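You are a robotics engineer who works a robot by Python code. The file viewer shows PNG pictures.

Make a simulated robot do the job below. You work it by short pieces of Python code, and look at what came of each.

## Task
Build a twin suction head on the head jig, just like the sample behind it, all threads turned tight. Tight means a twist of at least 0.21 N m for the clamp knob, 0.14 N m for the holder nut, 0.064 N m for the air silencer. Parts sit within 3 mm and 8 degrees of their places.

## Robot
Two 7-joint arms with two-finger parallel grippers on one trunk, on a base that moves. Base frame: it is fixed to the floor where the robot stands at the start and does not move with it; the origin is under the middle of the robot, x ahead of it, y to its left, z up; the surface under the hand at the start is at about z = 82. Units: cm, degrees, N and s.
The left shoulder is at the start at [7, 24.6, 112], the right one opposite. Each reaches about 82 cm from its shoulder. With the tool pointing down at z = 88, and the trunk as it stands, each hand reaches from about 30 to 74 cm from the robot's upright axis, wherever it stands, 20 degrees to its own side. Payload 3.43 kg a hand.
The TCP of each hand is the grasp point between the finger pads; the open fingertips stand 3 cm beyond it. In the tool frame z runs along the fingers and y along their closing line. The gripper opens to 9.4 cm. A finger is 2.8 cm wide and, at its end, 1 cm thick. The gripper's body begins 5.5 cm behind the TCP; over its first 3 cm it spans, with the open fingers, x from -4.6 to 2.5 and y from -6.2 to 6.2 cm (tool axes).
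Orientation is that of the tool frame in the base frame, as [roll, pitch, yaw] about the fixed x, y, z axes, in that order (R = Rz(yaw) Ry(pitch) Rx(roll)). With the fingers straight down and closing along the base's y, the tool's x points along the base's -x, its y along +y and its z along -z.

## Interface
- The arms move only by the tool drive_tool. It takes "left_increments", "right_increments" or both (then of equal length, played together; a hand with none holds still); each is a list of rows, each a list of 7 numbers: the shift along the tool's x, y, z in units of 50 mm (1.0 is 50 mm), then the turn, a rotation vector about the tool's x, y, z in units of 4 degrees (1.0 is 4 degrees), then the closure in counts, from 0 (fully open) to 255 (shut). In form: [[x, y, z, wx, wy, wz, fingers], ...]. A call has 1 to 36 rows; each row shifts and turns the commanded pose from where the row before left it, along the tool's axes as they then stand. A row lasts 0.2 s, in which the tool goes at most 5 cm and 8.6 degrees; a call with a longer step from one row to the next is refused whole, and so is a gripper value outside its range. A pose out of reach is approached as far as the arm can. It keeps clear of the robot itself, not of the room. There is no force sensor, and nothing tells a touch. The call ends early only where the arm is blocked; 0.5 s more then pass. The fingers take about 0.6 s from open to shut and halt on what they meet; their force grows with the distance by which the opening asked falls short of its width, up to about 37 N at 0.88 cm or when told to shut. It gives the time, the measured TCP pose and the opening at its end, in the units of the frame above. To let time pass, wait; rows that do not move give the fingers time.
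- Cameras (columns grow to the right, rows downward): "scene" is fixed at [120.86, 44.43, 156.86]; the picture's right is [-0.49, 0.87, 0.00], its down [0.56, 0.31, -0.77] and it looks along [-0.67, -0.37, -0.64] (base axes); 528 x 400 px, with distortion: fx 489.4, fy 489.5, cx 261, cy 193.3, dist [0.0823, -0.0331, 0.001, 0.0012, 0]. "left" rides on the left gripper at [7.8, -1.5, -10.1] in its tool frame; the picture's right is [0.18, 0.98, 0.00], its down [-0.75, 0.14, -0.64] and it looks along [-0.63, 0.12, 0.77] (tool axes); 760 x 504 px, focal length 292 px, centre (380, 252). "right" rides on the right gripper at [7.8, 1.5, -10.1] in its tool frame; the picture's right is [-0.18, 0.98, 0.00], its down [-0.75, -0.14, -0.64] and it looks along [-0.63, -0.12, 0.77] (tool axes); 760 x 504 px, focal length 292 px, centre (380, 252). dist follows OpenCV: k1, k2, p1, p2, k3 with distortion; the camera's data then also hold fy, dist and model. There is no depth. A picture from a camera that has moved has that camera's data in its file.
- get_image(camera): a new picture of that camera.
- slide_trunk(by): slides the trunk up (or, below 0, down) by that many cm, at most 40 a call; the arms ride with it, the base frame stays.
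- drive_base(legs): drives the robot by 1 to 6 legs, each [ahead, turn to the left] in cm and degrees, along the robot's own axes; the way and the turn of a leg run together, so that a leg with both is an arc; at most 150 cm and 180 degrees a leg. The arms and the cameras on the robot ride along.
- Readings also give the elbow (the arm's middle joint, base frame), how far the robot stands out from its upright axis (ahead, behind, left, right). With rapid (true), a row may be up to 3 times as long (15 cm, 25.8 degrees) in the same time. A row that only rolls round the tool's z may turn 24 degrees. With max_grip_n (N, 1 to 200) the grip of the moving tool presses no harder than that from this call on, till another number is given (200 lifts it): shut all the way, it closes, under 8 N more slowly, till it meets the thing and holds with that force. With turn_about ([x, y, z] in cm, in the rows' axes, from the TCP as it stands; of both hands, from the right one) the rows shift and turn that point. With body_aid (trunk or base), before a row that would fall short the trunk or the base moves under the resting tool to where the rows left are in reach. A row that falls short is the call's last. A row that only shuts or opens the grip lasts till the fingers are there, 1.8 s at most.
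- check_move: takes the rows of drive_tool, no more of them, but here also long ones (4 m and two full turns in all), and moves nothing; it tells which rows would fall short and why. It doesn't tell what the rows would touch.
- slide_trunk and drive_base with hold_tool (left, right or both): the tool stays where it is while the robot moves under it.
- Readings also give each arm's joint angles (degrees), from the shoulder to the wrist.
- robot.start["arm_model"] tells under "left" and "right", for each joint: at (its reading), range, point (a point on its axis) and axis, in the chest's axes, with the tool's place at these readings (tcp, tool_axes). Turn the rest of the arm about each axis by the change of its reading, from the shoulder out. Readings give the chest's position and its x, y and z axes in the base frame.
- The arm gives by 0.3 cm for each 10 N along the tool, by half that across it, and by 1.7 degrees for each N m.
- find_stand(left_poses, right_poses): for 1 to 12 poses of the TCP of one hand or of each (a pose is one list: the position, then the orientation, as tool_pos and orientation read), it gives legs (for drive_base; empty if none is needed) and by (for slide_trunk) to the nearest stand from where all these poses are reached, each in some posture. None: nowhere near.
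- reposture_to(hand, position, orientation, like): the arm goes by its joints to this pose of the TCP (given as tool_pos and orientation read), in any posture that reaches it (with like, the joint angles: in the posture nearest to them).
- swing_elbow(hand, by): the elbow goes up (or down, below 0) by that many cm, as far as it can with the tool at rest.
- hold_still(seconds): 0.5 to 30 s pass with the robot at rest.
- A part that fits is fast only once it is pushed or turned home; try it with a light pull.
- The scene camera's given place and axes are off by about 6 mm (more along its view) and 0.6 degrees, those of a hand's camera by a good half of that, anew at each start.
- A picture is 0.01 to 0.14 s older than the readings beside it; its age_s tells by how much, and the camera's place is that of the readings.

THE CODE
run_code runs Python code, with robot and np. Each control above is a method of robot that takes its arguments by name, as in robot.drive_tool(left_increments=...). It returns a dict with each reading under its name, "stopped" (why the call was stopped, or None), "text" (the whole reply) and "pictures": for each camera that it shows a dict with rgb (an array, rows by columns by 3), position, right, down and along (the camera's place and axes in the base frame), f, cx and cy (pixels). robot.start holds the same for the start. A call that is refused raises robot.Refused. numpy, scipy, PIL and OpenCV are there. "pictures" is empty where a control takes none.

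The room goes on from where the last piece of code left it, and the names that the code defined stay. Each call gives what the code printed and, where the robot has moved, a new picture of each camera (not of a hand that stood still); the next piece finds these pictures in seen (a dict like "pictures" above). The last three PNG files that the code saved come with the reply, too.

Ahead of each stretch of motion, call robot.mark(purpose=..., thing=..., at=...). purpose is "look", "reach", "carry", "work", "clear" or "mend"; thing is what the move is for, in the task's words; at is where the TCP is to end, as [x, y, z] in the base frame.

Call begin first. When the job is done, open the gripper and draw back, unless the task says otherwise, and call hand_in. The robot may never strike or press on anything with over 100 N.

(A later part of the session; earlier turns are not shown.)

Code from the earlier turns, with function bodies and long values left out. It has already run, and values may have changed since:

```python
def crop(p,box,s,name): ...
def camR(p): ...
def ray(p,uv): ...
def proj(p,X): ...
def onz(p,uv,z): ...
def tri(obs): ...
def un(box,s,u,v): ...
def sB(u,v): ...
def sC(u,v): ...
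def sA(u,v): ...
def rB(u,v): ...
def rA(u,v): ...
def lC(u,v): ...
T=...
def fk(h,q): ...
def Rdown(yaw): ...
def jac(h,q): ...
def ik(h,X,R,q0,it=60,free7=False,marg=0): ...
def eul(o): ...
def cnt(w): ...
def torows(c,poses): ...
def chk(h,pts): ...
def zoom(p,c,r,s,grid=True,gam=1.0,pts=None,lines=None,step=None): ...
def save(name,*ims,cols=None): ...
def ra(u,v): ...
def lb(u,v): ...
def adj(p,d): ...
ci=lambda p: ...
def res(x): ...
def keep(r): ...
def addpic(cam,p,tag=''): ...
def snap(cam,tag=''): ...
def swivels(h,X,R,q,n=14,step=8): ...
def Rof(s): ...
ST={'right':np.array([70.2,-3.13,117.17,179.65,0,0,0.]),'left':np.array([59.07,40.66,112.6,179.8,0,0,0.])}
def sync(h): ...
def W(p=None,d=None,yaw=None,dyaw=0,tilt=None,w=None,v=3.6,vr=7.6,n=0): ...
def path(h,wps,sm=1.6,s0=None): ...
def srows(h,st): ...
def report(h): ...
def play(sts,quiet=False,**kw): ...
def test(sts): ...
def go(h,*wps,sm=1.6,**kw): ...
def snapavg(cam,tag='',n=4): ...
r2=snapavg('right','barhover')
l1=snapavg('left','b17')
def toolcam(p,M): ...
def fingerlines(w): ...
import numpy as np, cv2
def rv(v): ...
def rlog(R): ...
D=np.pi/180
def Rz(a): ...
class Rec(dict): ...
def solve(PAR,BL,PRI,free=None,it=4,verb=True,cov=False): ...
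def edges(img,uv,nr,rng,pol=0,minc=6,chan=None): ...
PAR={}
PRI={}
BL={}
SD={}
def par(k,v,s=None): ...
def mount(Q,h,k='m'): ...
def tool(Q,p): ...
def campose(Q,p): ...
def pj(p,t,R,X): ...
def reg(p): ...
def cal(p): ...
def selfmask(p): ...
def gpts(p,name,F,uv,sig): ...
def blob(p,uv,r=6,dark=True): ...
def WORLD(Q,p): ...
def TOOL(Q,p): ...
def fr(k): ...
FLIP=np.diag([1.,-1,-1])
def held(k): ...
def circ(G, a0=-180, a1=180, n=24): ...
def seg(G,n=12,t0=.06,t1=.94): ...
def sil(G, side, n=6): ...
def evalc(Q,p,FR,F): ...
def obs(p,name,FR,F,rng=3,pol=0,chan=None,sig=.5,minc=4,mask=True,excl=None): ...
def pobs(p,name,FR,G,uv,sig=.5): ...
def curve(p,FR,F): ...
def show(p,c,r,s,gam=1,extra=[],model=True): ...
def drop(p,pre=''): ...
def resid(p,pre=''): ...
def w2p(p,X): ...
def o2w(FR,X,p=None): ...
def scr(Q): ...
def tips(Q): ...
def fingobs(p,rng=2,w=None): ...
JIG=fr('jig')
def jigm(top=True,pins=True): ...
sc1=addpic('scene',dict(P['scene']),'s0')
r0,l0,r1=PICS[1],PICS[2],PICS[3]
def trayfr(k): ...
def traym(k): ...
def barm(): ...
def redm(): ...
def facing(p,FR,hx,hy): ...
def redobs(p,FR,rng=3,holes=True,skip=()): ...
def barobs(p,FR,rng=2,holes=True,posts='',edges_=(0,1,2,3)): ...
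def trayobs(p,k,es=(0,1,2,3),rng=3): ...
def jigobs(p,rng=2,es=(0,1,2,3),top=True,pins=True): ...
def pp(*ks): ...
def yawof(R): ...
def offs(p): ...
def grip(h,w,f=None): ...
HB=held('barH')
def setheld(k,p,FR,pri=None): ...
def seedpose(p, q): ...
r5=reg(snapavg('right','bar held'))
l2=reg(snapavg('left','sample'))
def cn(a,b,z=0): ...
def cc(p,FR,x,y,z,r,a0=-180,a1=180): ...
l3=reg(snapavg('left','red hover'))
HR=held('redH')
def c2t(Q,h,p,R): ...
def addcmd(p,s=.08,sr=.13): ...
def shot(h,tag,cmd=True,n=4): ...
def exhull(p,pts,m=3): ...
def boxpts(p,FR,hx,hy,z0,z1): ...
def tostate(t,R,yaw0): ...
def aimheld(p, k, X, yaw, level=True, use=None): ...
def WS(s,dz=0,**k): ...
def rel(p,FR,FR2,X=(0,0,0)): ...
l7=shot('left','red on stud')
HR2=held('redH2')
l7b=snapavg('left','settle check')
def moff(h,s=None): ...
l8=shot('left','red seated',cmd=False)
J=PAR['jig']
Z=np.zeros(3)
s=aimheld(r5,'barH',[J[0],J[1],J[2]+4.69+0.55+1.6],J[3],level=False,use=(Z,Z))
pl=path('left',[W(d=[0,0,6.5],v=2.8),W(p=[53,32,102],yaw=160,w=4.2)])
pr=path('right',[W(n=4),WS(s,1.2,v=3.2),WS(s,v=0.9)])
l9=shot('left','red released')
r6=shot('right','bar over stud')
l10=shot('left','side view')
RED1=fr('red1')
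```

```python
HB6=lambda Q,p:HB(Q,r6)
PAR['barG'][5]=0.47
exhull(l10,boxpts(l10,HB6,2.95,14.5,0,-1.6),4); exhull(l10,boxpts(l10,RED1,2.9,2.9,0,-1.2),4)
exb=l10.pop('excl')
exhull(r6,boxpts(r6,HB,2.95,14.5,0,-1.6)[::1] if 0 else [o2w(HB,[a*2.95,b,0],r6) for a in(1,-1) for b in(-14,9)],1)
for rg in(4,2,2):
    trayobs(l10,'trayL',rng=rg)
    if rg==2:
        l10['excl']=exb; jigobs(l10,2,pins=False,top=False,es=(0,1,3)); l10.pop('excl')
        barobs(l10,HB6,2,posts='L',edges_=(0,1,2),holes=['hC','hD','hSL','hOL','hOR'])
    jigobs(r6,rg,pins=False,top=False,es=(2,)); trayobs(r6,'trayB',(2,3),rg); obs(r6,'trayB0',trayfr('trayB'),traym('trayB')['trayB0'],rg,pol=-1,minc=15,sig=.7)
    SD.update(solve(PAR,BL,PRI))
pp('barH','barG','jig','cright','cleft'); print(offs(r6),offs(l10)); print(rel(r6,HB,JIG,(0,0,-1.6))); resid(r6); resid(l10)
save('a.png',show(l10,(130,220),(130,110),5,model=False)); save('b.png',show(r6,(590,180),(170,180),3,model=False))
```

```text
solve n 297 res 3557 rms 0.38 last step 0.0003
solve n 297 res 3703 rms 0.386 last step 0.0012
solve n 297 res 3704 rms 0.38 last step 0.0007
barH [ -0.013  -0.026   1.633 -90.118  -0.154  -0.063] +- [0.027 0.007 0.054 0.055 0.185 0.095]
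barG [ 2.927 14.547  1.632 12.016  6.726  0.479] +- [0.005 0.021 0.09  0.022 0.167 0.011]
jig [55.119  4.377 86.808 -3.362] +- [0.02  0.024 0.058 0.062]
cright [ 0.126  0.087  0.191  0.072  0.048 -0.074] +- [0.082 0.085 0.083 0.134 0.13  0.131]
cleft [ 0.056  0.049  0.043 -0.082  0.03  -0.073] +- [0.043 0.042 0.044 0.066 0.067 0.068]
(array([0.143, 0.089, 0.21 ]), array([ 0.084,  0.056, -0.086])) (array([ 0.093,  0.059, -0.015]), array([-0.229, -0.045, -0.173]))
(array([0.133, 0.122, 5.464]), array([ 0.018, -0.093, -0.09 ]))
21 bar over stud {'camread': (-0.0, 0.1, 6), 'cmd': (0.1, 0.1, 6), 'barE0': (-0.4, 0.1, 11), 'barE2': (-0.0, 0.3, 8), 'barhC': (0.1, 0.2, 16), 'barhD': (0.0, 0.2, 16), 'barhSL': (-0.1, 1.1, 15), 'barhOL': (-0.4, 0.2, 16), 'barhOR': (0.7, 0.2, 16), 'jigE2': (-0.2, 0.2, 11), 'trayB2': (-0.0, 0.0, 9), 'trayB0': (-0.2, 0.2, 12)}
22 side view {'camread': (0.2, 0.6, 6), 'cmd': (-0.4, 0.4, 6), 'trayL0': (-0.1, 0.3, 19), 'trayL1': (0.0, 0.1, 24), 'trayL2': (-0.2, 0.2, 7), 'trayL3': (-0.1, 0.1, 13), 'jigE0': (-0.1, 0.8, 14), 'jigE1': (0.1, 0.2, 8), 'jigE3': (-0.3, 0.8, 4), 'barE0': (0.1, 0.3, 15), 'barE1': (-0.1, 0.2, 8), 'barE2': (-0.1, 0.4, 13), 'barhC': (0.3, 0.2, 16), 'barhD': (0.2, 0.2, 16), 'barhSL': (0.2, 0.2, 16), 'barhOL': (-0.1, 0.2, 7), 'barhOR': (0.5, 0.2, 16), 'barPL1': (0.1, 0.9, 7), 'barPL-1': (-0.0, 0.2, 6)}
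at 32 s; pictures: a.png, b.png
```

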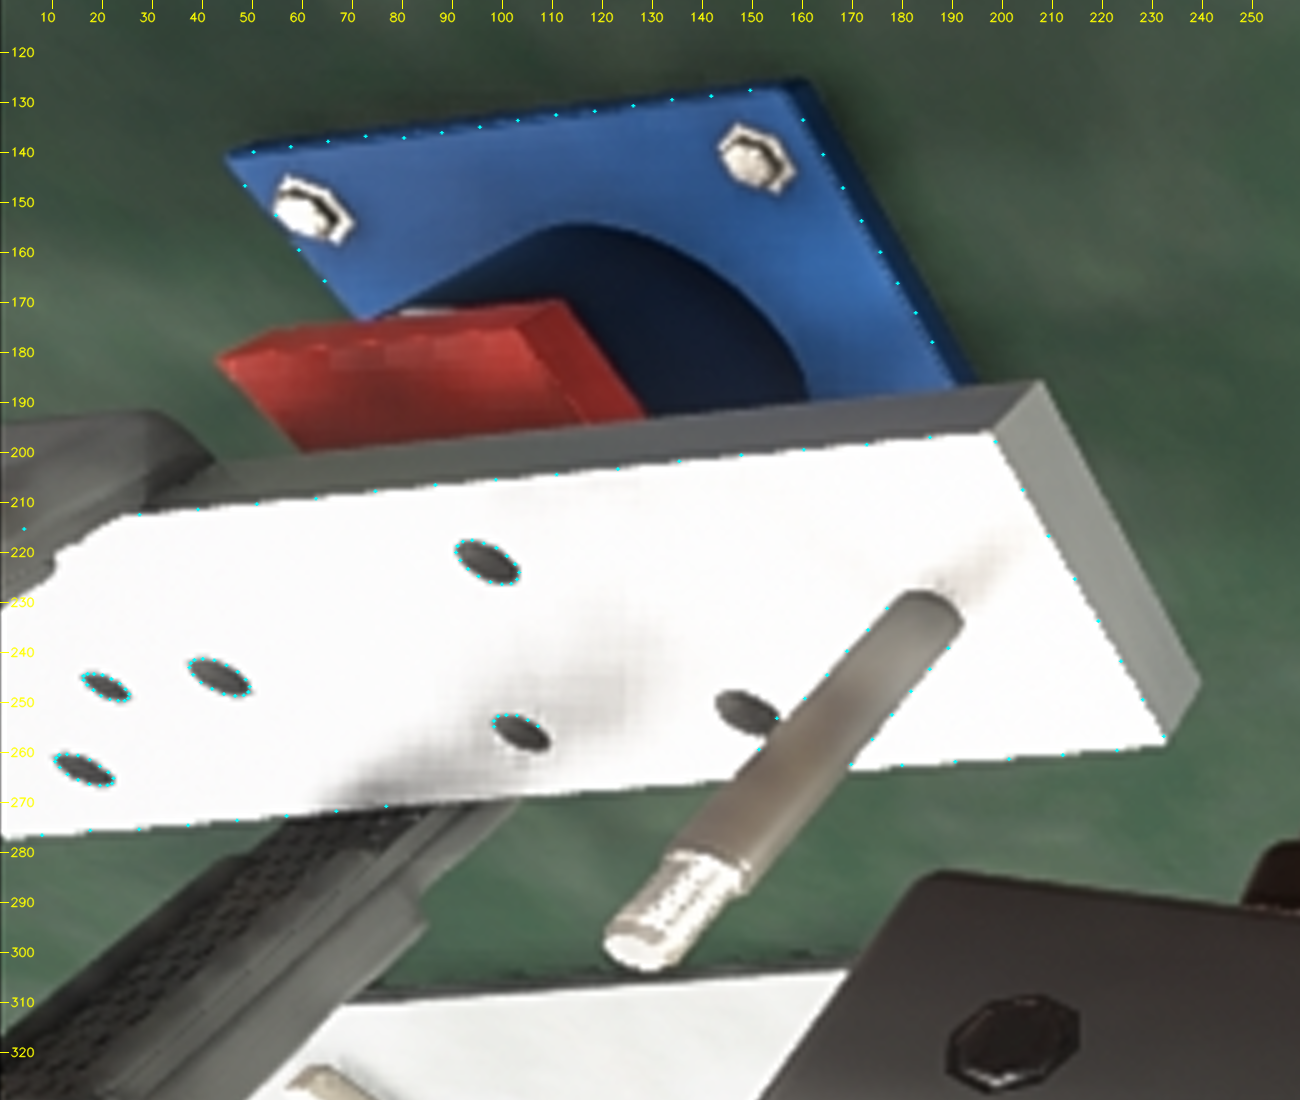

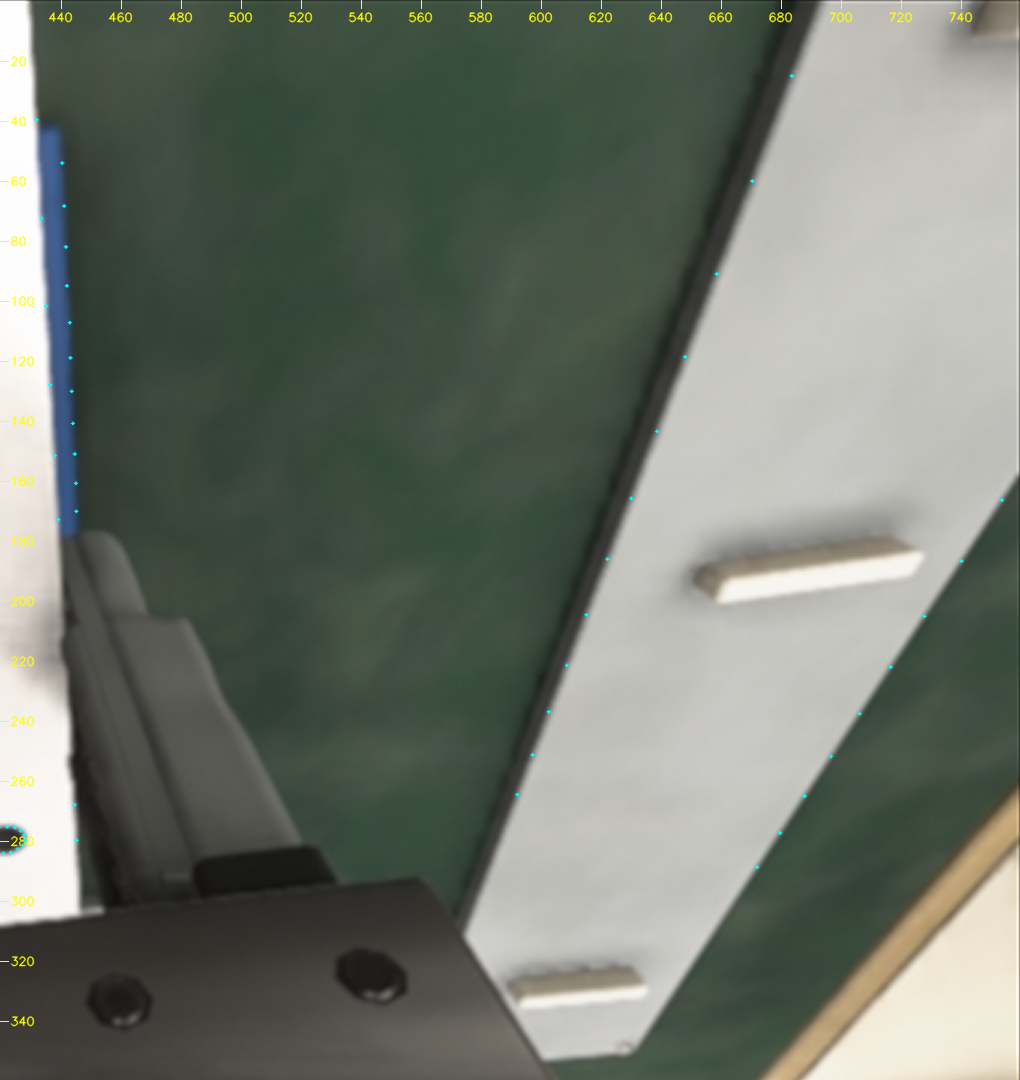

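```python
obs(r6,'jigE1b',JIG,seg(lambda Q:([4.6,Q['jigG'][1],Q['jigG'][2]],[4.9,Q['jigG'][1],Q['jigG'][2]],[4.7,0,Q['jigG'][2]]),4),3,pol=-1,chan=(0,0,1),mask=False)
SD.update(solve(PAR,BL,PRI))
def sdof(fn):
    f0=np.array(fn()); Jm=np.zeros((len(f0),len(solve.C)))
    for k,o in solve.off.items():
        for j in range(len(PAR[k])):
            v=PAR[k][j]; PAR[k][j]=v+1e-4; Jm[:,o+j]=(np.array(fn())-f0)/1e-4; PAR[k][j]=v
    return f0,np.sqrt(np.diag(Jm@solve.C@Jm.T))
print(sdof(lambda:rel(r6,HB,JIG,(0,0,-1.6))[0])); resid(r6,'jig')
J=PAR['jig']; s=aimheld(r6,'barH',[J[0],J[1],J[2]+4.0+1.6],J[3],level=False); print(s)
go('right',WS(s,1.05,v=.5,n=1),WS(s,v=0.5),sm=1)
r7=shot('right','bar on stud'); l11=snapavg('left','side view'); reg(l11)
def same(p,q):
    # picture p was taken from q's very pose
    drop(p); BL.pop((p['id'],'camread'),None); a,b='p%d'%p['id'],'p%d'%q['id']; p['tcp']=q['tcp']; p['Rt']=q['Rt']; PAR[a][:]=PAR[b]; PRI.pop(a,None)
    BL[(p['id'],'cmd')]=(lambda Q:(Q[a]-Q[b])/0.003,0)
same(l11,l10)
HB7=lambda Q,p:HB(Q,r7)
r7['excl']=r6['excl']
for rg in(3,2):
    barobs(l11,HB7,rg,posts='L',edges_=(0,1,2),holes=['hD','hSL','hOL','hOR'])
    jigobs(r7,rg,pins=False,top=False,es=(2,)); trayobs(r7,'trayB',(0,2),rg)
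    SD.update(solve(PAR,BL,PRI))
print(offs(r7),rel(r7,HB,JIG,(0,0,-1.6)))
save('a.png',zoom(r7,(380,220),50,7),zoom(r6,(380,220),50,7))
```

```text
solve n 297 res 3708 rms 0.38 last step 0.0008
(array([0.13 , 0.138, 5.471]), array([0.014, 0.021, 0.027]))
21 bar over stud {'jigE2': (-0.2, 0.2, 11), 'jigE1b': (0.0, 0.3, 4)}
[55.004  4.284 93.823 86.831 -0.101 -0.058]
t=33.9 right cmd [55.004  4.284 93.823 86.831 -0.101 -0.058] err [-0.004  0.046  0.267] rot [ 0.3   0.05 -0.23] w 5.79 q [114.8, 7.2, 65.5, 90.6, 92.0, 83.1, -37.4] 
solve n 309 res 3880 rms 0.379 last step 0.0015
solve n 309 res 3879 rms 0.379 last step 0.0002
(array([0.07 , 0.049, 0.274]), array([ 0.365,  0.081, -0.126])) (array([-0.06 , -0.036,  4.059]), array([ 0.202, -0.079, -0.039]))
at 34 s; pictures: scene, right, a.png
```

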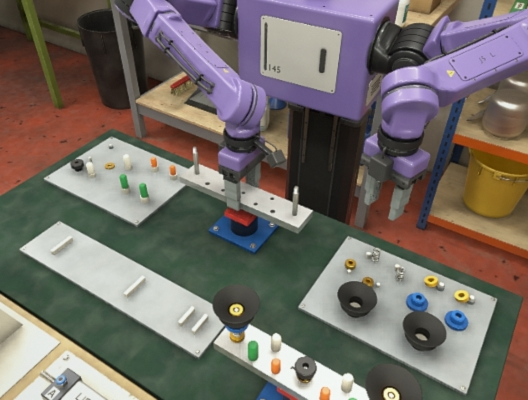

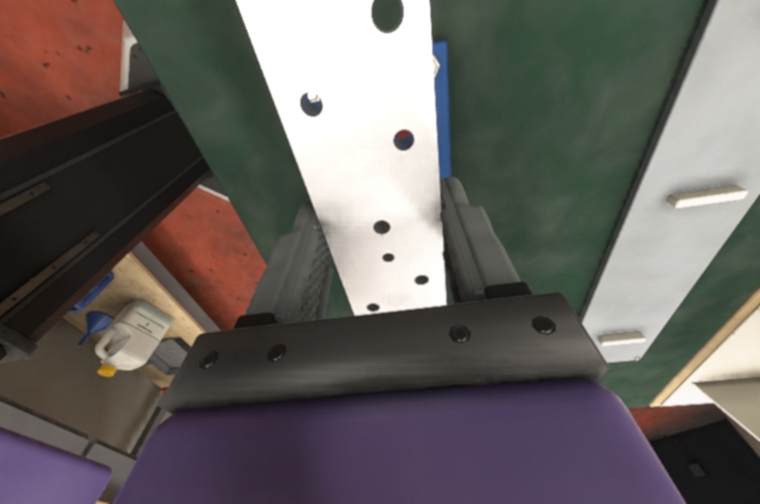

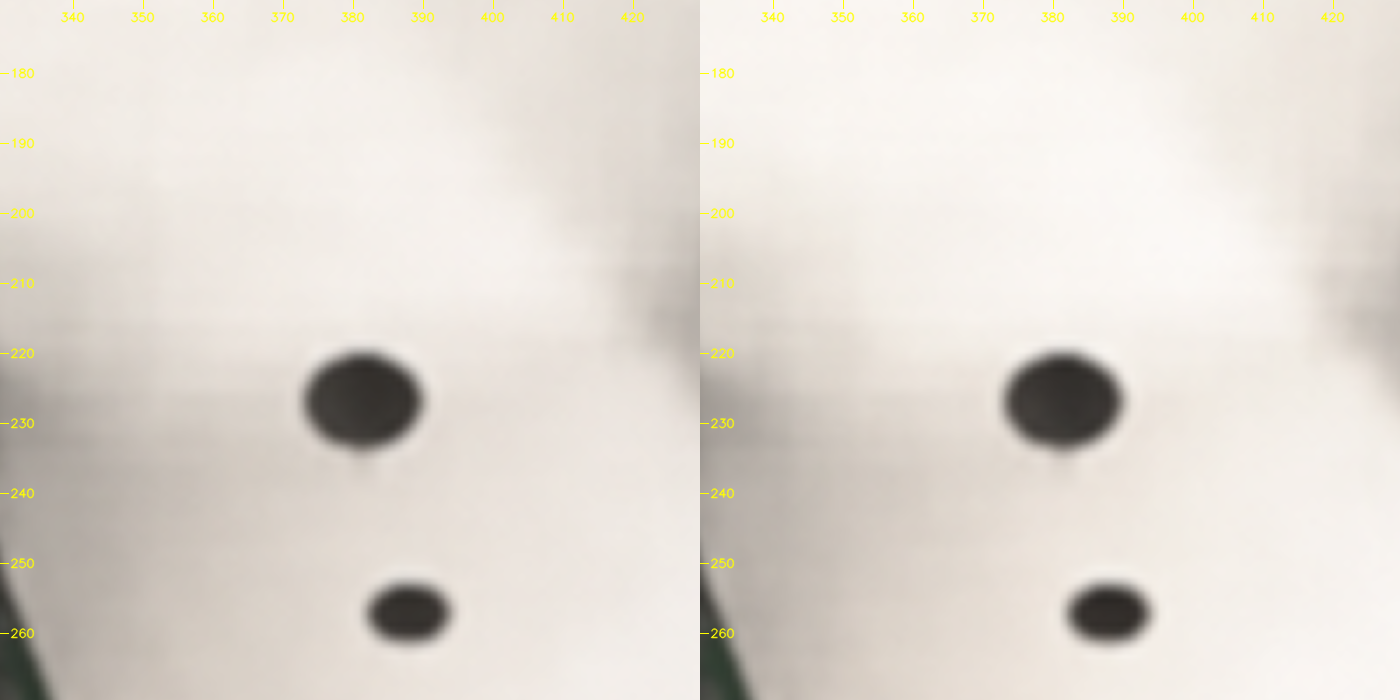

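```python
J=PAR['jig']; o,a=offs(r7); s=aimheld(r7,'barH',[J[0],J[1],J[2]+1.2+1.6],J[3],level=False,use=(o*[1.15,1.1,0.95],a*[.7,1,1])); print(s)
go('right',WS(s,1.7,v=.7),WS(s,0.8,v=0.6),WS(s,v=0.5),sm=1)
r8=shot('right','bar seated',cmd=False); l12=reg(snapavg('left','side view')); same(l12,l10)
HB8=lambda Q,p:HB(Q,r8)
r8['excl']=r6['excl']
for rg in(3,2):
    barobs(l12,HB8,rg,posts='L',edges_=(0,1,2),holes=['hSL','hOL','hOR'])
    jigobs(r8,rg,pins=False,top=False,es=(2,)); trayobs(r8,'trayB',(0,2),rg)
    SD.update(solve(PAR,BL,PRI))
print(offs(r8),rel(r8,HB,JIG,(0,0,-1.6)))
save('a.png',zoom(r8,(380,230),60,6),show(l12,(140,200),(130,90),3,model=False))
```

```text
[55.058  4.324 90.978 86.87  -0.256 -0.081]
t=35.3 right cmd [55.058  4.324 90.978 86.87  -0.256 -0.081] err [0.092 0.026 0.262] rot [ 0.13 -0.31 -0.07] w 5.79 q [112.2, 6.2, 64.0, 90.3, 90.4, 80.5, -35.5] 
solve n 321 res 4032 rms 0.381 last step 0.0005
solve n 321 res 4032 rms 0.379 last step 0.0003
(array([0.08 , 0.041, 0.368]), array([ 0.174, -0.143, -0.123])) (array([ 0.014, -0.02 ,  1.317]), array([-0.119, -0.284,  0.004]))
at 35 s; pictures: scene, right, a.png
```

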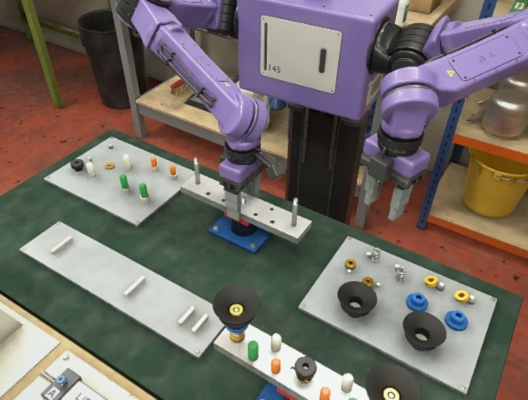

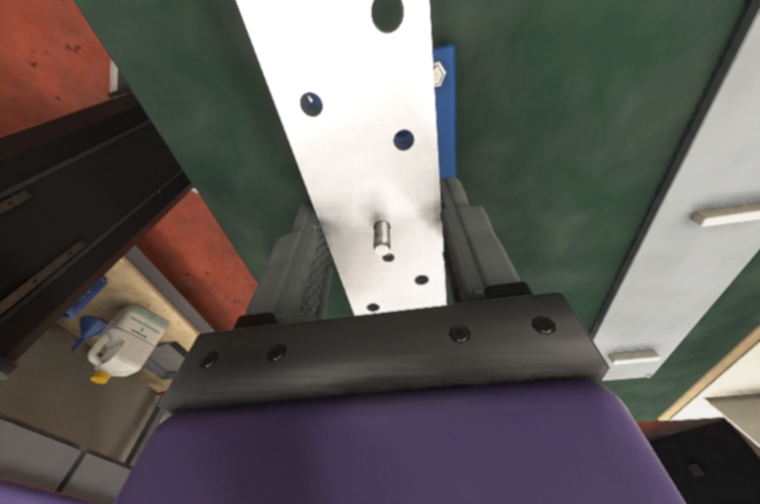

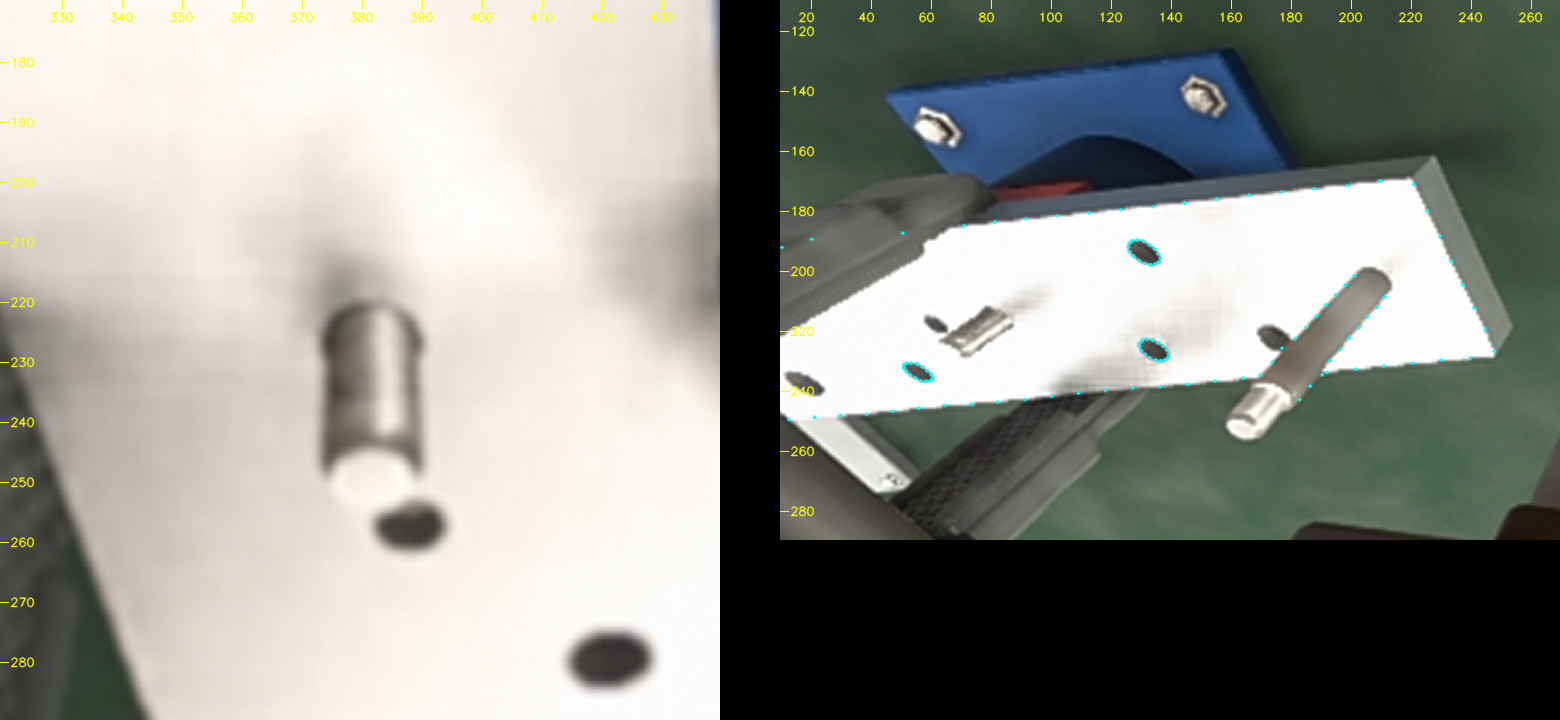

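```python
robot.mark(purpose='clear',thing='bar of the suction head',at=[55.1,4.4,101])
grip('right',7.0)
r9=shot('right','bar released'); l13=reg(snapavg('left','side view')); same(l13,l10)
par('bar1',[J[0],J[1],J[2]+2.83,J[3],0,0],[9,9,9,9,.15,.15]); BAR=fr('bar1')
for rg in(3,2):
    barobs(l13,BAR,rg,posts='L',edges_=(0,1,2),holes=['hSL','hOL','hOR']); barobs(r9,BAR,rg,edges_=(0,2),holes=['hSL','hOL','hOR'])
    r9['excl']=r6['excl']; jigobs(r9,rg,pins=False,top=False,es=(2,)); trayobs(r9,'trayB',(0,2),rg); r9.pop('excl')
    SD.update(solve(PAR,BL,PRI))
pp('bar1','jig','w_washer','w_knob','w_or1','w_or2','w_gr1','w_gr2','tz'); print(offs(r9))
wv=PAR['w_washer']; o=moff('right')[0]
pr=path('right',[W(d=[0,0,9.5],v=3),W(p=[54.5,-15,100],yaw=112,tilt=[-.1,0],w=4),W(p=np.r_[wv[:2],93]-o,yaw=138),W(p=np.r_[wv[:2],88.5]-o,yaw=140,w=3.6,v=1.8)])
print(len(pr),test({'right':pr}))
```

```text
t=36.6 right cmd [55.058  4.324 90.978 86.87  -0.256 -0.081] err [-0.078 -0.054  0.152] rot [ 0.13 -0.31 -0.17] w 6.98 q [111.9, 6.3, 63.8, 90.3, 90.3, 80.3, -35.4] 
solve n 339 res 4264 rms 0.382 last step 0.0013
solve n 339 res 4262 rms 0.38 last step 0.0002
bar1 [55.133  4.426 89.745 -3.368  0.089  0.065] +- [0.02  0.034 0.059 0.066 0.083 0.118]
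jig [55.112  4.374 86.817 -3.38 ] +- [0.018 0.023 0.056 0.059]
w_washer [ 52.758 -35.884  83.085] +- [0.077 0.166 0.207]
w_knob [ 57.404 -41.735  84.659] +- [0.058 0.166 0.177]
w_or1 [ 48.613 -19.326  86.049] +- [0.063 0.113 0.203]
w_or2 [ 48.293 -25.262  86.231] +- [0.065 0.135 0.207]
w_gr1 [ 58.681 -19.854  87.369] +- [0.079 0.107 0.171]
w_gr2 [ 58.266 -25.8    87.411] +- [0.079 0.124 0.175]
tz [82.603] +- [0.056]
(array([ 0.077, -0.016,  0.141]), array([ 0.17 , -0.101, -0.158]))
19 every row is in reach
at 37 s; pictures: scene, right
```

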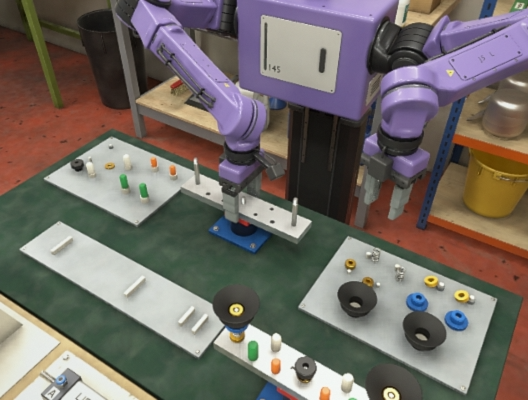

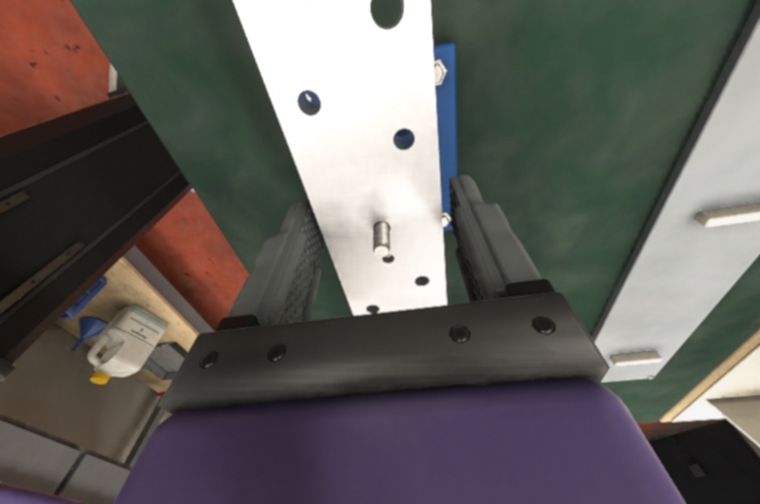

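```python
for i,(a,b) in {0:((-1,-1),(-1,1)),1:((-1,1),(1,1))}.items():
    F=seg(lambda Q,a=a,b=b:([a[0]*Q['barG'][0],(a[1] if a[1]>0 else .5)*Q['barG'][1],-Q['barG'][2]],[b[0]*Q['barG'][0],b[1]*Q['barG'][1],-Q['barG'][2]],[0,0,0]),10)
    obs(l13,'barB%d'%i,BAR,F,2); obs(l10,'barB%d'%i,HB6,F,2)
SD.update(solve(PAR,BL,PRI)); pp('barG','smp','red1','bar1'); resid(l13,'barB')
pr=path('right',[W(d=[0,0,10.3],v=3),W(p=[54.5,-15,101],yaw=112,tilt=[-.1,0],w=4),W(p=np.r_[wv[:2],93]-o,yaw=138),W(p=np.r_[wv[:2],88.5]-o,yaw=140,w=3.6,v=1.8)])
robot.mark(purpose='reach',thing='washer',at=[wv[0],wv[1],85.7])
play({'right':pr})
r10=shot('right','washer hover')
for rg in(4,2):
    trayobs(r10,'trayR',rng=rg); SD.update(solve(PAR,BL,PRI))
print(offs(r10)); resid(r10)
save('a.png',show(r10,(380,170),(200,160),3.5,model=False))
```

```text
solve n 339 res 4302 rms 0.379 last step 0.0006
barG [ 2.925 14.534  1.565 12.004  6.721  0.48 ] +- [0.004 0.018 0.018 0.018 0.166 0.005]
smp [83.792 31.774 89.621 -3.447] +- [0.038 0.035 0.073 0.097]
red1 [55.164  4.375 88.071 -3.707] +- [0.021 0.029 0.064 0.157]
bar1 [55.135  4.417 89.74  -3.384  0.094  0.059] +- [0.02  0.033 0.059 0.064 0.083 0.116]
28 side view {'barB0': (0.1, 0.2, 10), 'barB1': (0.2, 0.1, 10)}
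t=41.3 right cmd [ 52.677 -35.924  88.31  140.     -0.1     0.   ] err [ 0.023 -0.006  0.02 ] rot [-0.18 -0.02  0.1 ] w 3.61 q [135.7, 72.8, 31.5, 115.7, 70.1, 85.8, -129.8] 
solve n 345 res 4344 rms 0.38 last step 0.0004
solve n 345 res 4343 rms 0.38 last step 0.0006
(array([ 0.049, -0.065,  0.079]), array([-0.141,  0.021,  0.087]))
29 washer hover {'camread': (0.0, 0.7, 6), 'cmd': (-0.1, 1.0, 6), 'trayR0': (-0.0, 0.2, 9), 'trayR2': (-0.0, 0.2, 11), 'trayR3': (0.1, 0.1, 9)}
at 41 s; pictures: scene, right, a.png
```

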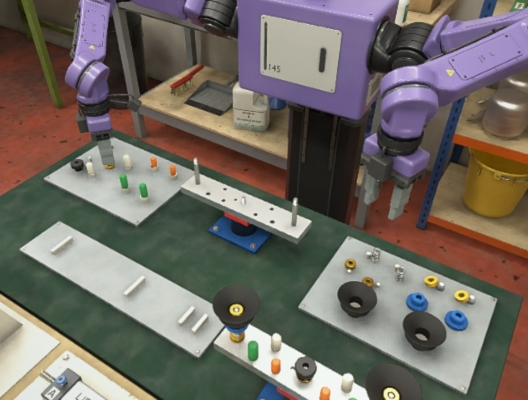

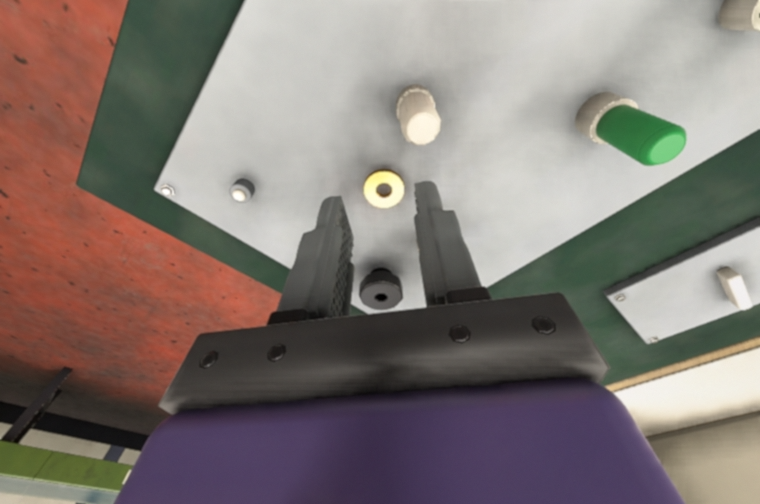

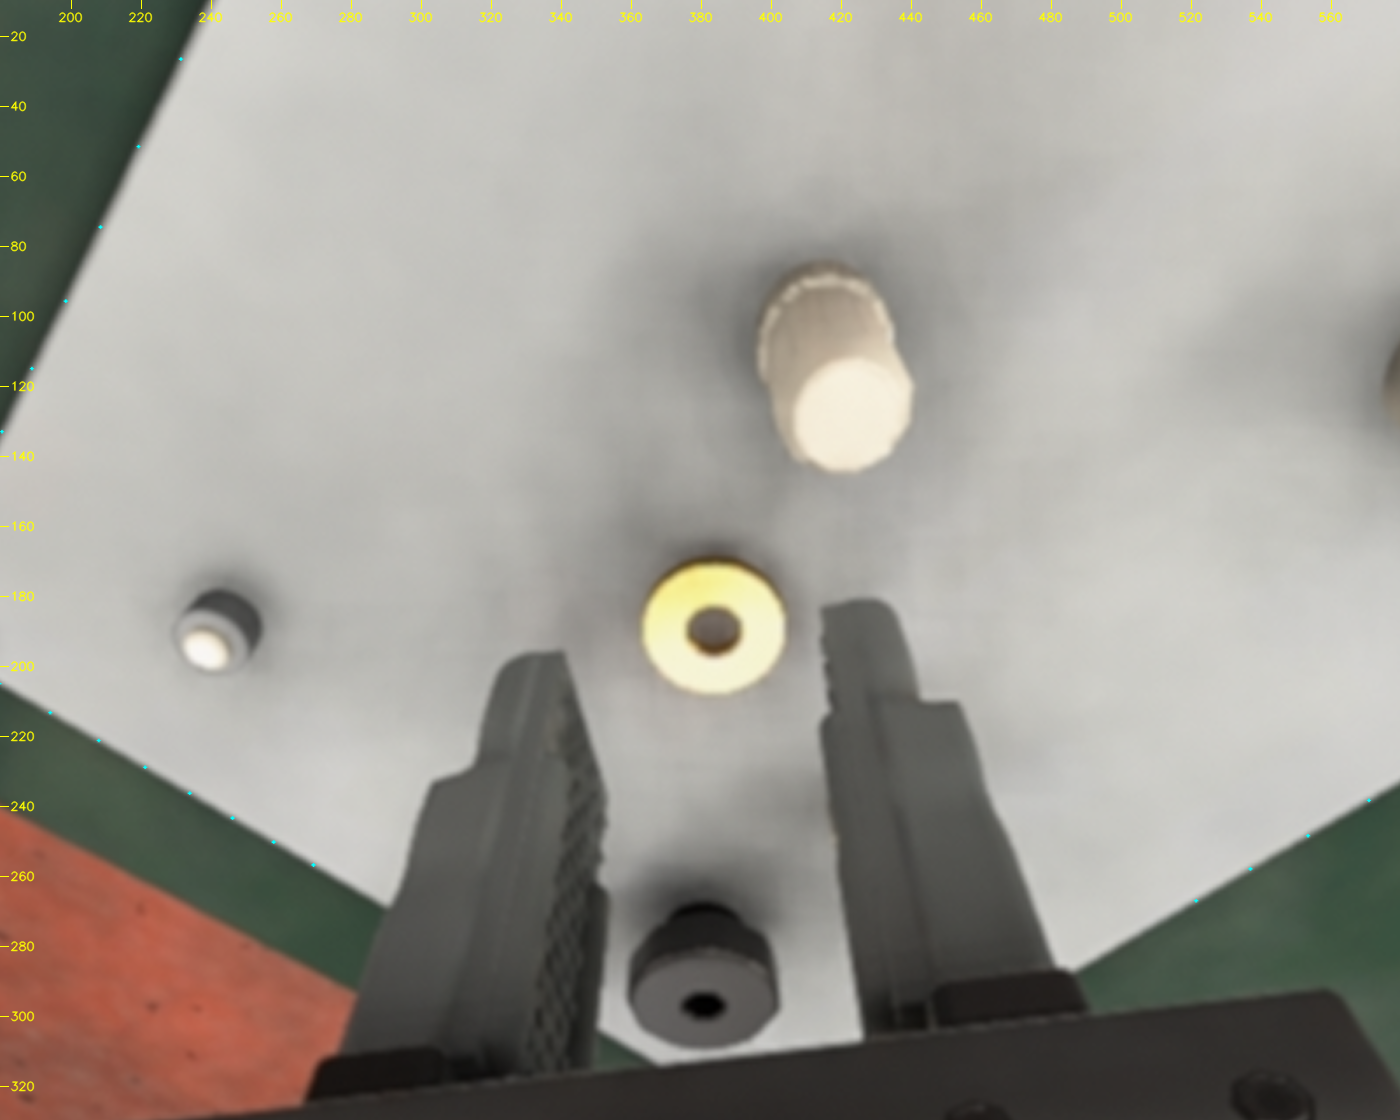

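```python
def ontray(k): return lambda Q,p:(np.r_[Q[k][:2],Q['tz'][0]],np.eye(3))
par('Pw',PAR['w_washer'][:2]); par('Gw',[1.2,0.46,0.25],[.2,.1,.15]); WA0=ontray('Pw')
def ringobs(p,FR,g,pre,rng=2,chan=(1,0,-1),mask=True,arcs=None,bottom=True,inner=True,polo=-1):
    # g: [outer r, inner r, height]; origin at the bottom
    for i,(a0,a1) in enumerate(arcs or [(100,260)]): obs(p,pre+'To%d'%i,FR,circ(lambda Q:(0,0,Q[g][2],Q[g][0]),a0,a1,18),rng,pol=polo if chan else 0,chan=chan,mask=mask)
    obs(p,pre+'Tn',FR,circ(lambda Q:(0,0,Q[g][2],Q[g][0]),-55,55,10),min(rng,1.5),pol=-1,mask=mask,sig=.7)
    if bottom: obs(p,pre+'B',FR,circ(lambda Q:(0,0,0,Q[g][0]),-50,50,10),min(rng,1.5),pol=1,mask=mask,sig=.7)
    if inner: obs(p,pre+'I',FR,circ(lambda Q:(0,0,Q[g][2],Q[g][1]),n=16),rng,pol=1,mask=mask,sig=.6)
pobs(r10,'tmp',WA0,lambda Q:(0,0,Q['Gw'][2]),(383.8,189.5)); pobs(r0,'ptwasher',WA0,lambda Q:(0,0,Q['Gw'][2]),T['washer'][1][1]); pobs(sc1,'ptwasher',WA0,lambda Q:(0,0,Q['Gw'][2]),T['washer'][0][1])
solve(PAR,BL,PRI); drop(r10,'tmp')
par('Pk',PAR['w_knob'][:2]); par('Gk',[1.5,0.35,2.2,1.0,0.9],[.2,.1,.3,.3,.2]); KN0=ontray('Pk') # head r, bore r, height, hub height, hub r
for p,uv in((r10,(381,296.5)),(r0,T['knob'][1][1]),(sc1,T['knob'][0][1]),(r1,(42,39))): pobs(p,'ptknob',KN0,lambda Q:(0,0,Q['Gk'][2]),uv)
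for it in range(2):
    ringobs(r10,WA0,'Gw','wa'); SD.update(solve(PAR,BL,PRI))
pp('Pw','Gw','Pk','Gk','tz'); resid(r10); print(offs(r10))
kl=[cc(r10,KN0,0,0,PAR['Gk'][2],1.5),cc(r10,KN0,0,0,1.0,1.5,-90,90),cc(r10,KN0,0,0,0,.9,-90,90)]
save('a.png',show(r10,(384,189),30,11),zoom(r10,(381,290),30,11,gam=.6,lines=kl))
```

```text
solve n 347 res 4345 rms 0.38 last step 0.0002
solve n 351 res 4399 rms 0.382 last step 0.0005
solve n 351 res 4399 rms 0.382 last step 0.0002
Pw [ 52.831 -35.958] +- [0.034 0.046]
Gw [1.242 0.463 0.351] +- [0.009 0.01  0.04 ]
Pk [ 57.44  -41.687] +- [0.046 0.077]
Gk [1.5   0.35  2.132 1.    0.9  ] +- [0.2   0.1   0.068 0.3   0.2  ]
tz [82.618] +- [0.054]
29 washer hover {'camread': (0.1, 0.7, 6), 'cmd': (-0.1, 1.0, 6), 'trayR0': (-0.1, 0.2, 9), 'trayR2': (0.0, 0.2, 11), 'trayR3': (0.2, 0.1, 9), 'ptknob': (-0.3, 0.6, 2), 'waTo0': (-0.1, 0.3, 18), 'waTn': (0.4, 0.2, 10), 'waB': (0.1, 0.2, 10), 'waI': (-0.0, 0.7, 16)}
(array([ 0.047, -0.057,  0.077]), array([-0.133,  0.022,  0.094]))
at 41 s; pictures: a.png
```

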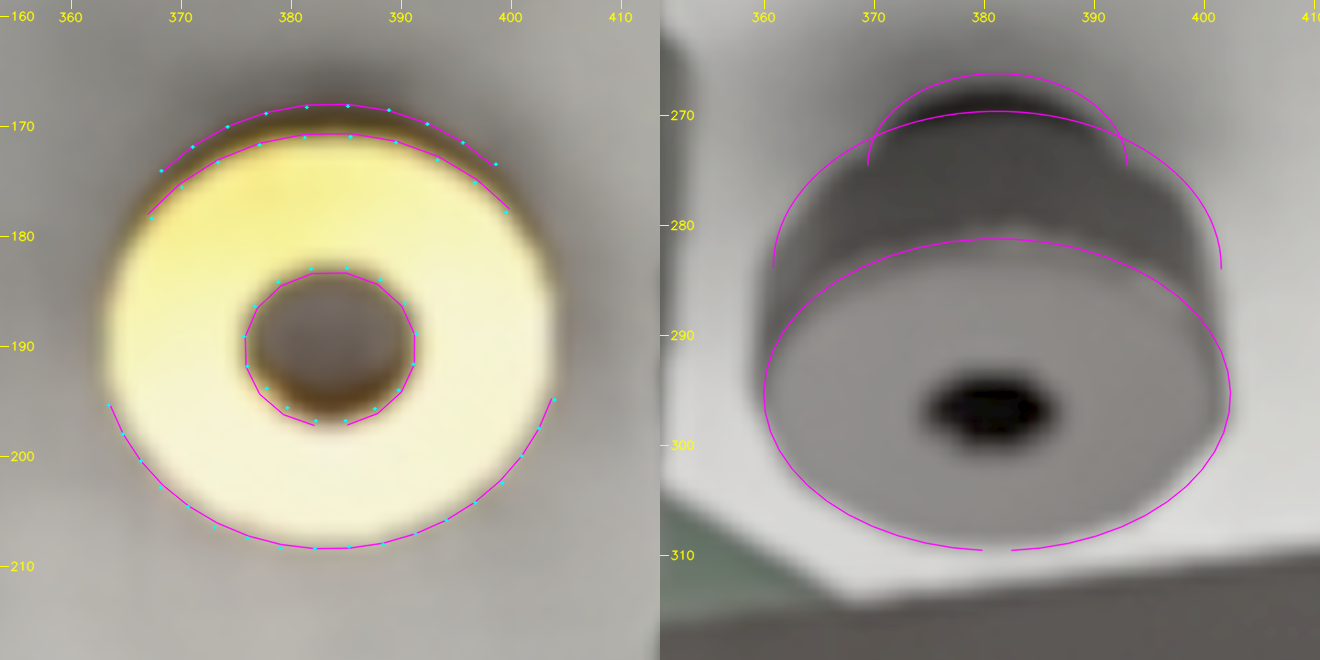

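```python
def aimtool(p,X,yaw=None,use=None):
    o,a=use or offs(p); h=p['cam']; yaw=ST[h][3]+a[2] if yaw is None else yaw
    return tostate(np.array(X)-o,rv(-a*D)@Rdown(yaw),ST[h][3])
s=aimtool(r10,np.r_[PAR['Pw'],PAR['tz'][0]+3.03]); print(s)
go('right',WS(s,0.5,v=1.4,w=3.3),WS(s,v=.5),sm=1)
r11=shot('right','washer pre')
grip('right',2.0)
r12=shot('right','washer gripped',cmd=False)
def heldpos(k):
    def f(Q,p):
        t,R=tool(Q,p); return t+R@Q[k][:3],R@FLIP
    return f
def setheldpos(k,p,FR,sy=.025,sx=1,sz=1):
    t,R=tool(PAR,p); v=R.T@(FR(PAR,p)[0]-t); v[1]=0; par(k,v,[sx,sy,sz])
def tie(p,k,z,s=.02):
    # the held part's origin is still at height z(Q) in picture p
    BL[(p['id'],'tie'+k)]=(lambda Q:np.array([(heldpos(k)(Q,p)[0][2]-z(Q))/s]),0)
setheldpos('Hw',r12,WA0); HW=heldpos('Hw'); tie(r12,'Hw',lambda Q:Q['tz'][0])
for rg in(3,2):
    for p in(r11,r12): trayobs(p,'trayR',rng=rg)
    ringobs(r11,WA0,'Gw','wa',rg); ringobs(r12,HW,'Gw','wa',rg,mask=False,arcs=[(130,230)])
    SD.update(solve(PAR,BL,PRI))
pp('Pw','Gw','Hw'); print(offs(r11),offs(r12),tool(PAR,r12)[0]); resid(r12)
save('a.png',show(r11,(384,215),45,7),show(r12,(384,215),45,7))
```

```text
[ 52.784 -35.9    85.572 140.      0.133  -0.023]
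t=42.5 right cmd [ 52.784 -35.9    85.572 140.      0.133  -0.023] err [0.026 0.1   0.158] rot [0.06 0.25 0.1 ] w 3.31 q [130.9, 71.3, 31.7, 114.3, 71.1, 80.4, -127.6] 
t=43.1 right cmd [ 52.784 -35.9    85.572 140.      0.133  -0.023] err [0.046 0.1   0.188] rot [ 0.02 -0.11  0.1 ] w 2.28 q [131.0, 71.4, 31.7, 114.4, 70.9, 80.3, -127.3] 
solve n 366 res 4576 rms 0.383 last step 0.001
solve n 366 res 4576 rms 0.383 last step 0.0004
Pw [ 52.837 -35.968] +- [0.028 0.036]
Gw [1.241 0.467 0.32 ] +- [0.006 0.005 0.021]
Hw [-0.071 -0.041  3.202] +- [0.03  0.01  0.057]
(array([0.012, 0.028, 0.242]), array([0.002, 0.128, 0.067])) (array([0.078, 0.061, 0.251]), array([-0.043, -0.134,  0.101])) [ 52.862 -35.84   85.822]
31 washer gripped {'camread': (0.2, 0.2, 6), 'tieHw': (0.1, 0.0, 1), 'trayR0': (-0.0, 0.1, 9), 'trayR2': (0.1, 0.1, 7), 'trayR3': (0.1, 0.1, 10), 'waTo0': (-0.0, 0.4, 18), 'waTn': (0.2, 0.3, 10), 'waB': (0.1, 0.1, 9), 'waI': (-0.1, 0.5, 16)}
at 43 s; pictures: scene, right, a.png
```

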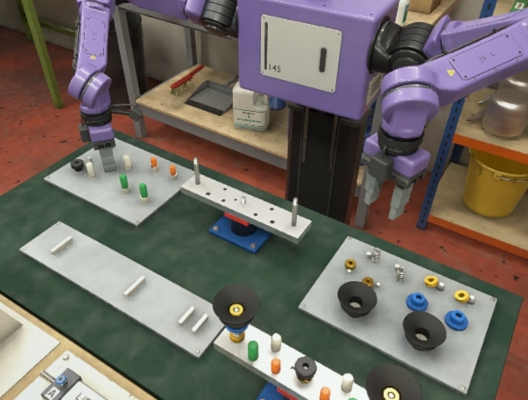

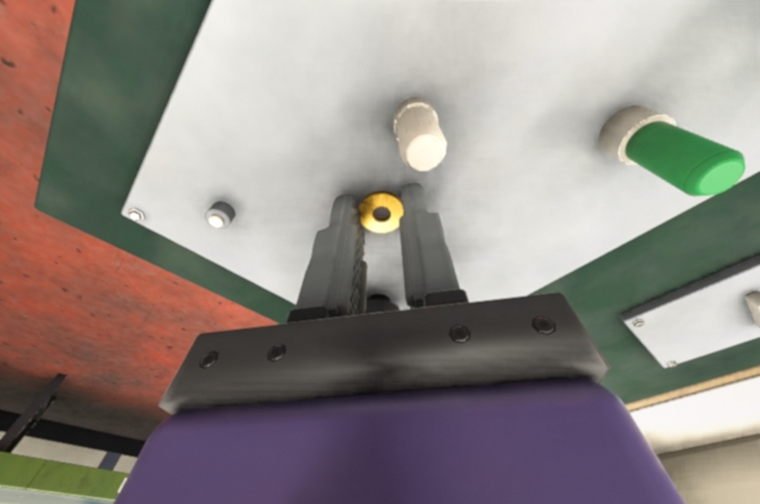

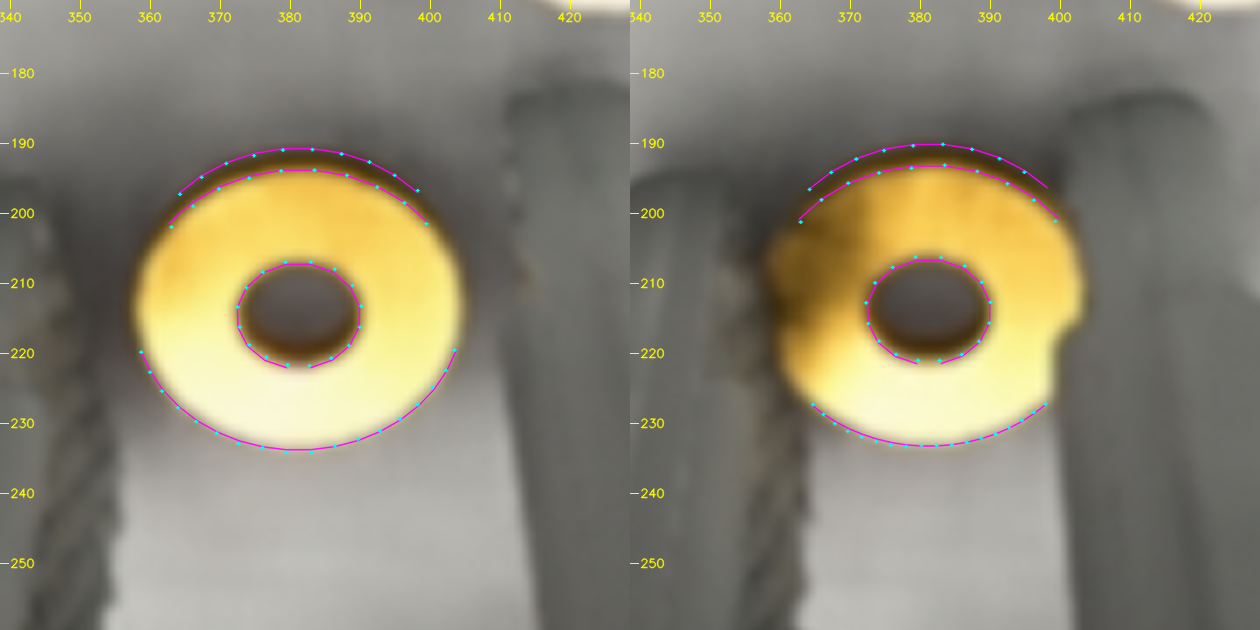

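```python
par('fwright',[0.0],[.03]); par('fwleft',[0.0],[.03])
def fingobs(p,rng=2):
    w=p['w']/2; drop(p,'fing')
    for s in(1,-1):
        def G(Q,k,s=s):
            a,z,y=Q['fing']; y=s*(y+w+Q['fw'+p['cam']][0]); I=[0,y+s*.5,z-1]
            return [([a,y,z],[-a,y,z],I),([a,y,z],[a,y+s*.45,z],I),([-a,y,z],[-a,y,z-1.2],I)][k]
        vis=s*(1.5 if p['cam']=='right' else -1.5)<w-1.2
        for k,n in((0,12),(1,5),(2,5)):
            if k!=2 or vis: obs(p,'fing%d%d'%(s,k),TOOL,seg(lambda Q,k=k,G=G:G(Q,k),n,.15,.85),rng,mask=False)
PRI['fing'][1][:]=[.06,.02,.06]
for p in(r2,l1,l3,l10,r10,l2): fingobs(p)
SD.update(solve(PAR,BL,PRI)); pp('fing','fwright','fwleft','mright','mleft','Hw','tz'); resid(r10,'fing'); resid(l10,'fing'); print(tool(PAR,r12)[0])
tl=[curve(r11,TOOL,seg(lambda Q,s=s,z=z:([1.365,s*1.66,z],[1.365,s*2.6,z],[0,0,0]),2,0,1)) for s in(1,-1) for z in(3.0,3.2)]
save('a.png',zoom(r11,(378,200),(60,35),11,gam=.7,lines=tl),show(r10,(378,215),(60,45),9,gam=.7),cols=1)
```

```text
solve n 368 res 4701 rms 0.392 last step 0.0002
fing [1.375 2.996 0.053] +- [0.005 0.02  0.014]
fwright [0.003] +- [0.013]
fwleft [-0.008] +- [0.012]
mright [ 0.381 -0.04  -0.077  0.116  0.017 -0.155] +- [0.017 0.011 0.029 0.034 0.044 0.04 ]
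mleft [-0.051  0.155  0.107  0.178  0.035 -0.022] +- [0.017 0.01  0.029 0.031 0.046 0.034]
Hw [-0.06  -0.029  3.203] +- [0.027 0.01  0.042]
tz [82.618] +- [0.037]
29 washer hover {'fing10': (-1.7, 0.7, 10), 'fing11': (0.2, 0.3, 5), 'fing-10': (0.5, 0.2, 12), 'fing-11': (0.5, 0.4, 5), 'fing-12': (0.6, 0.4, 5)}
22 side view {'fing10': (0.4, 1.0, 12), 'fing11': (0.2, 0.2, 5), 'fing12': (0.3, 0.2, 5), 'fing-10': (-0.5, 1.6, 12), 'fing-11': (0.3, 0.3, 5)}
[ 52.868 -35.843  85.822]
at 43 s; pictures: a.png
```

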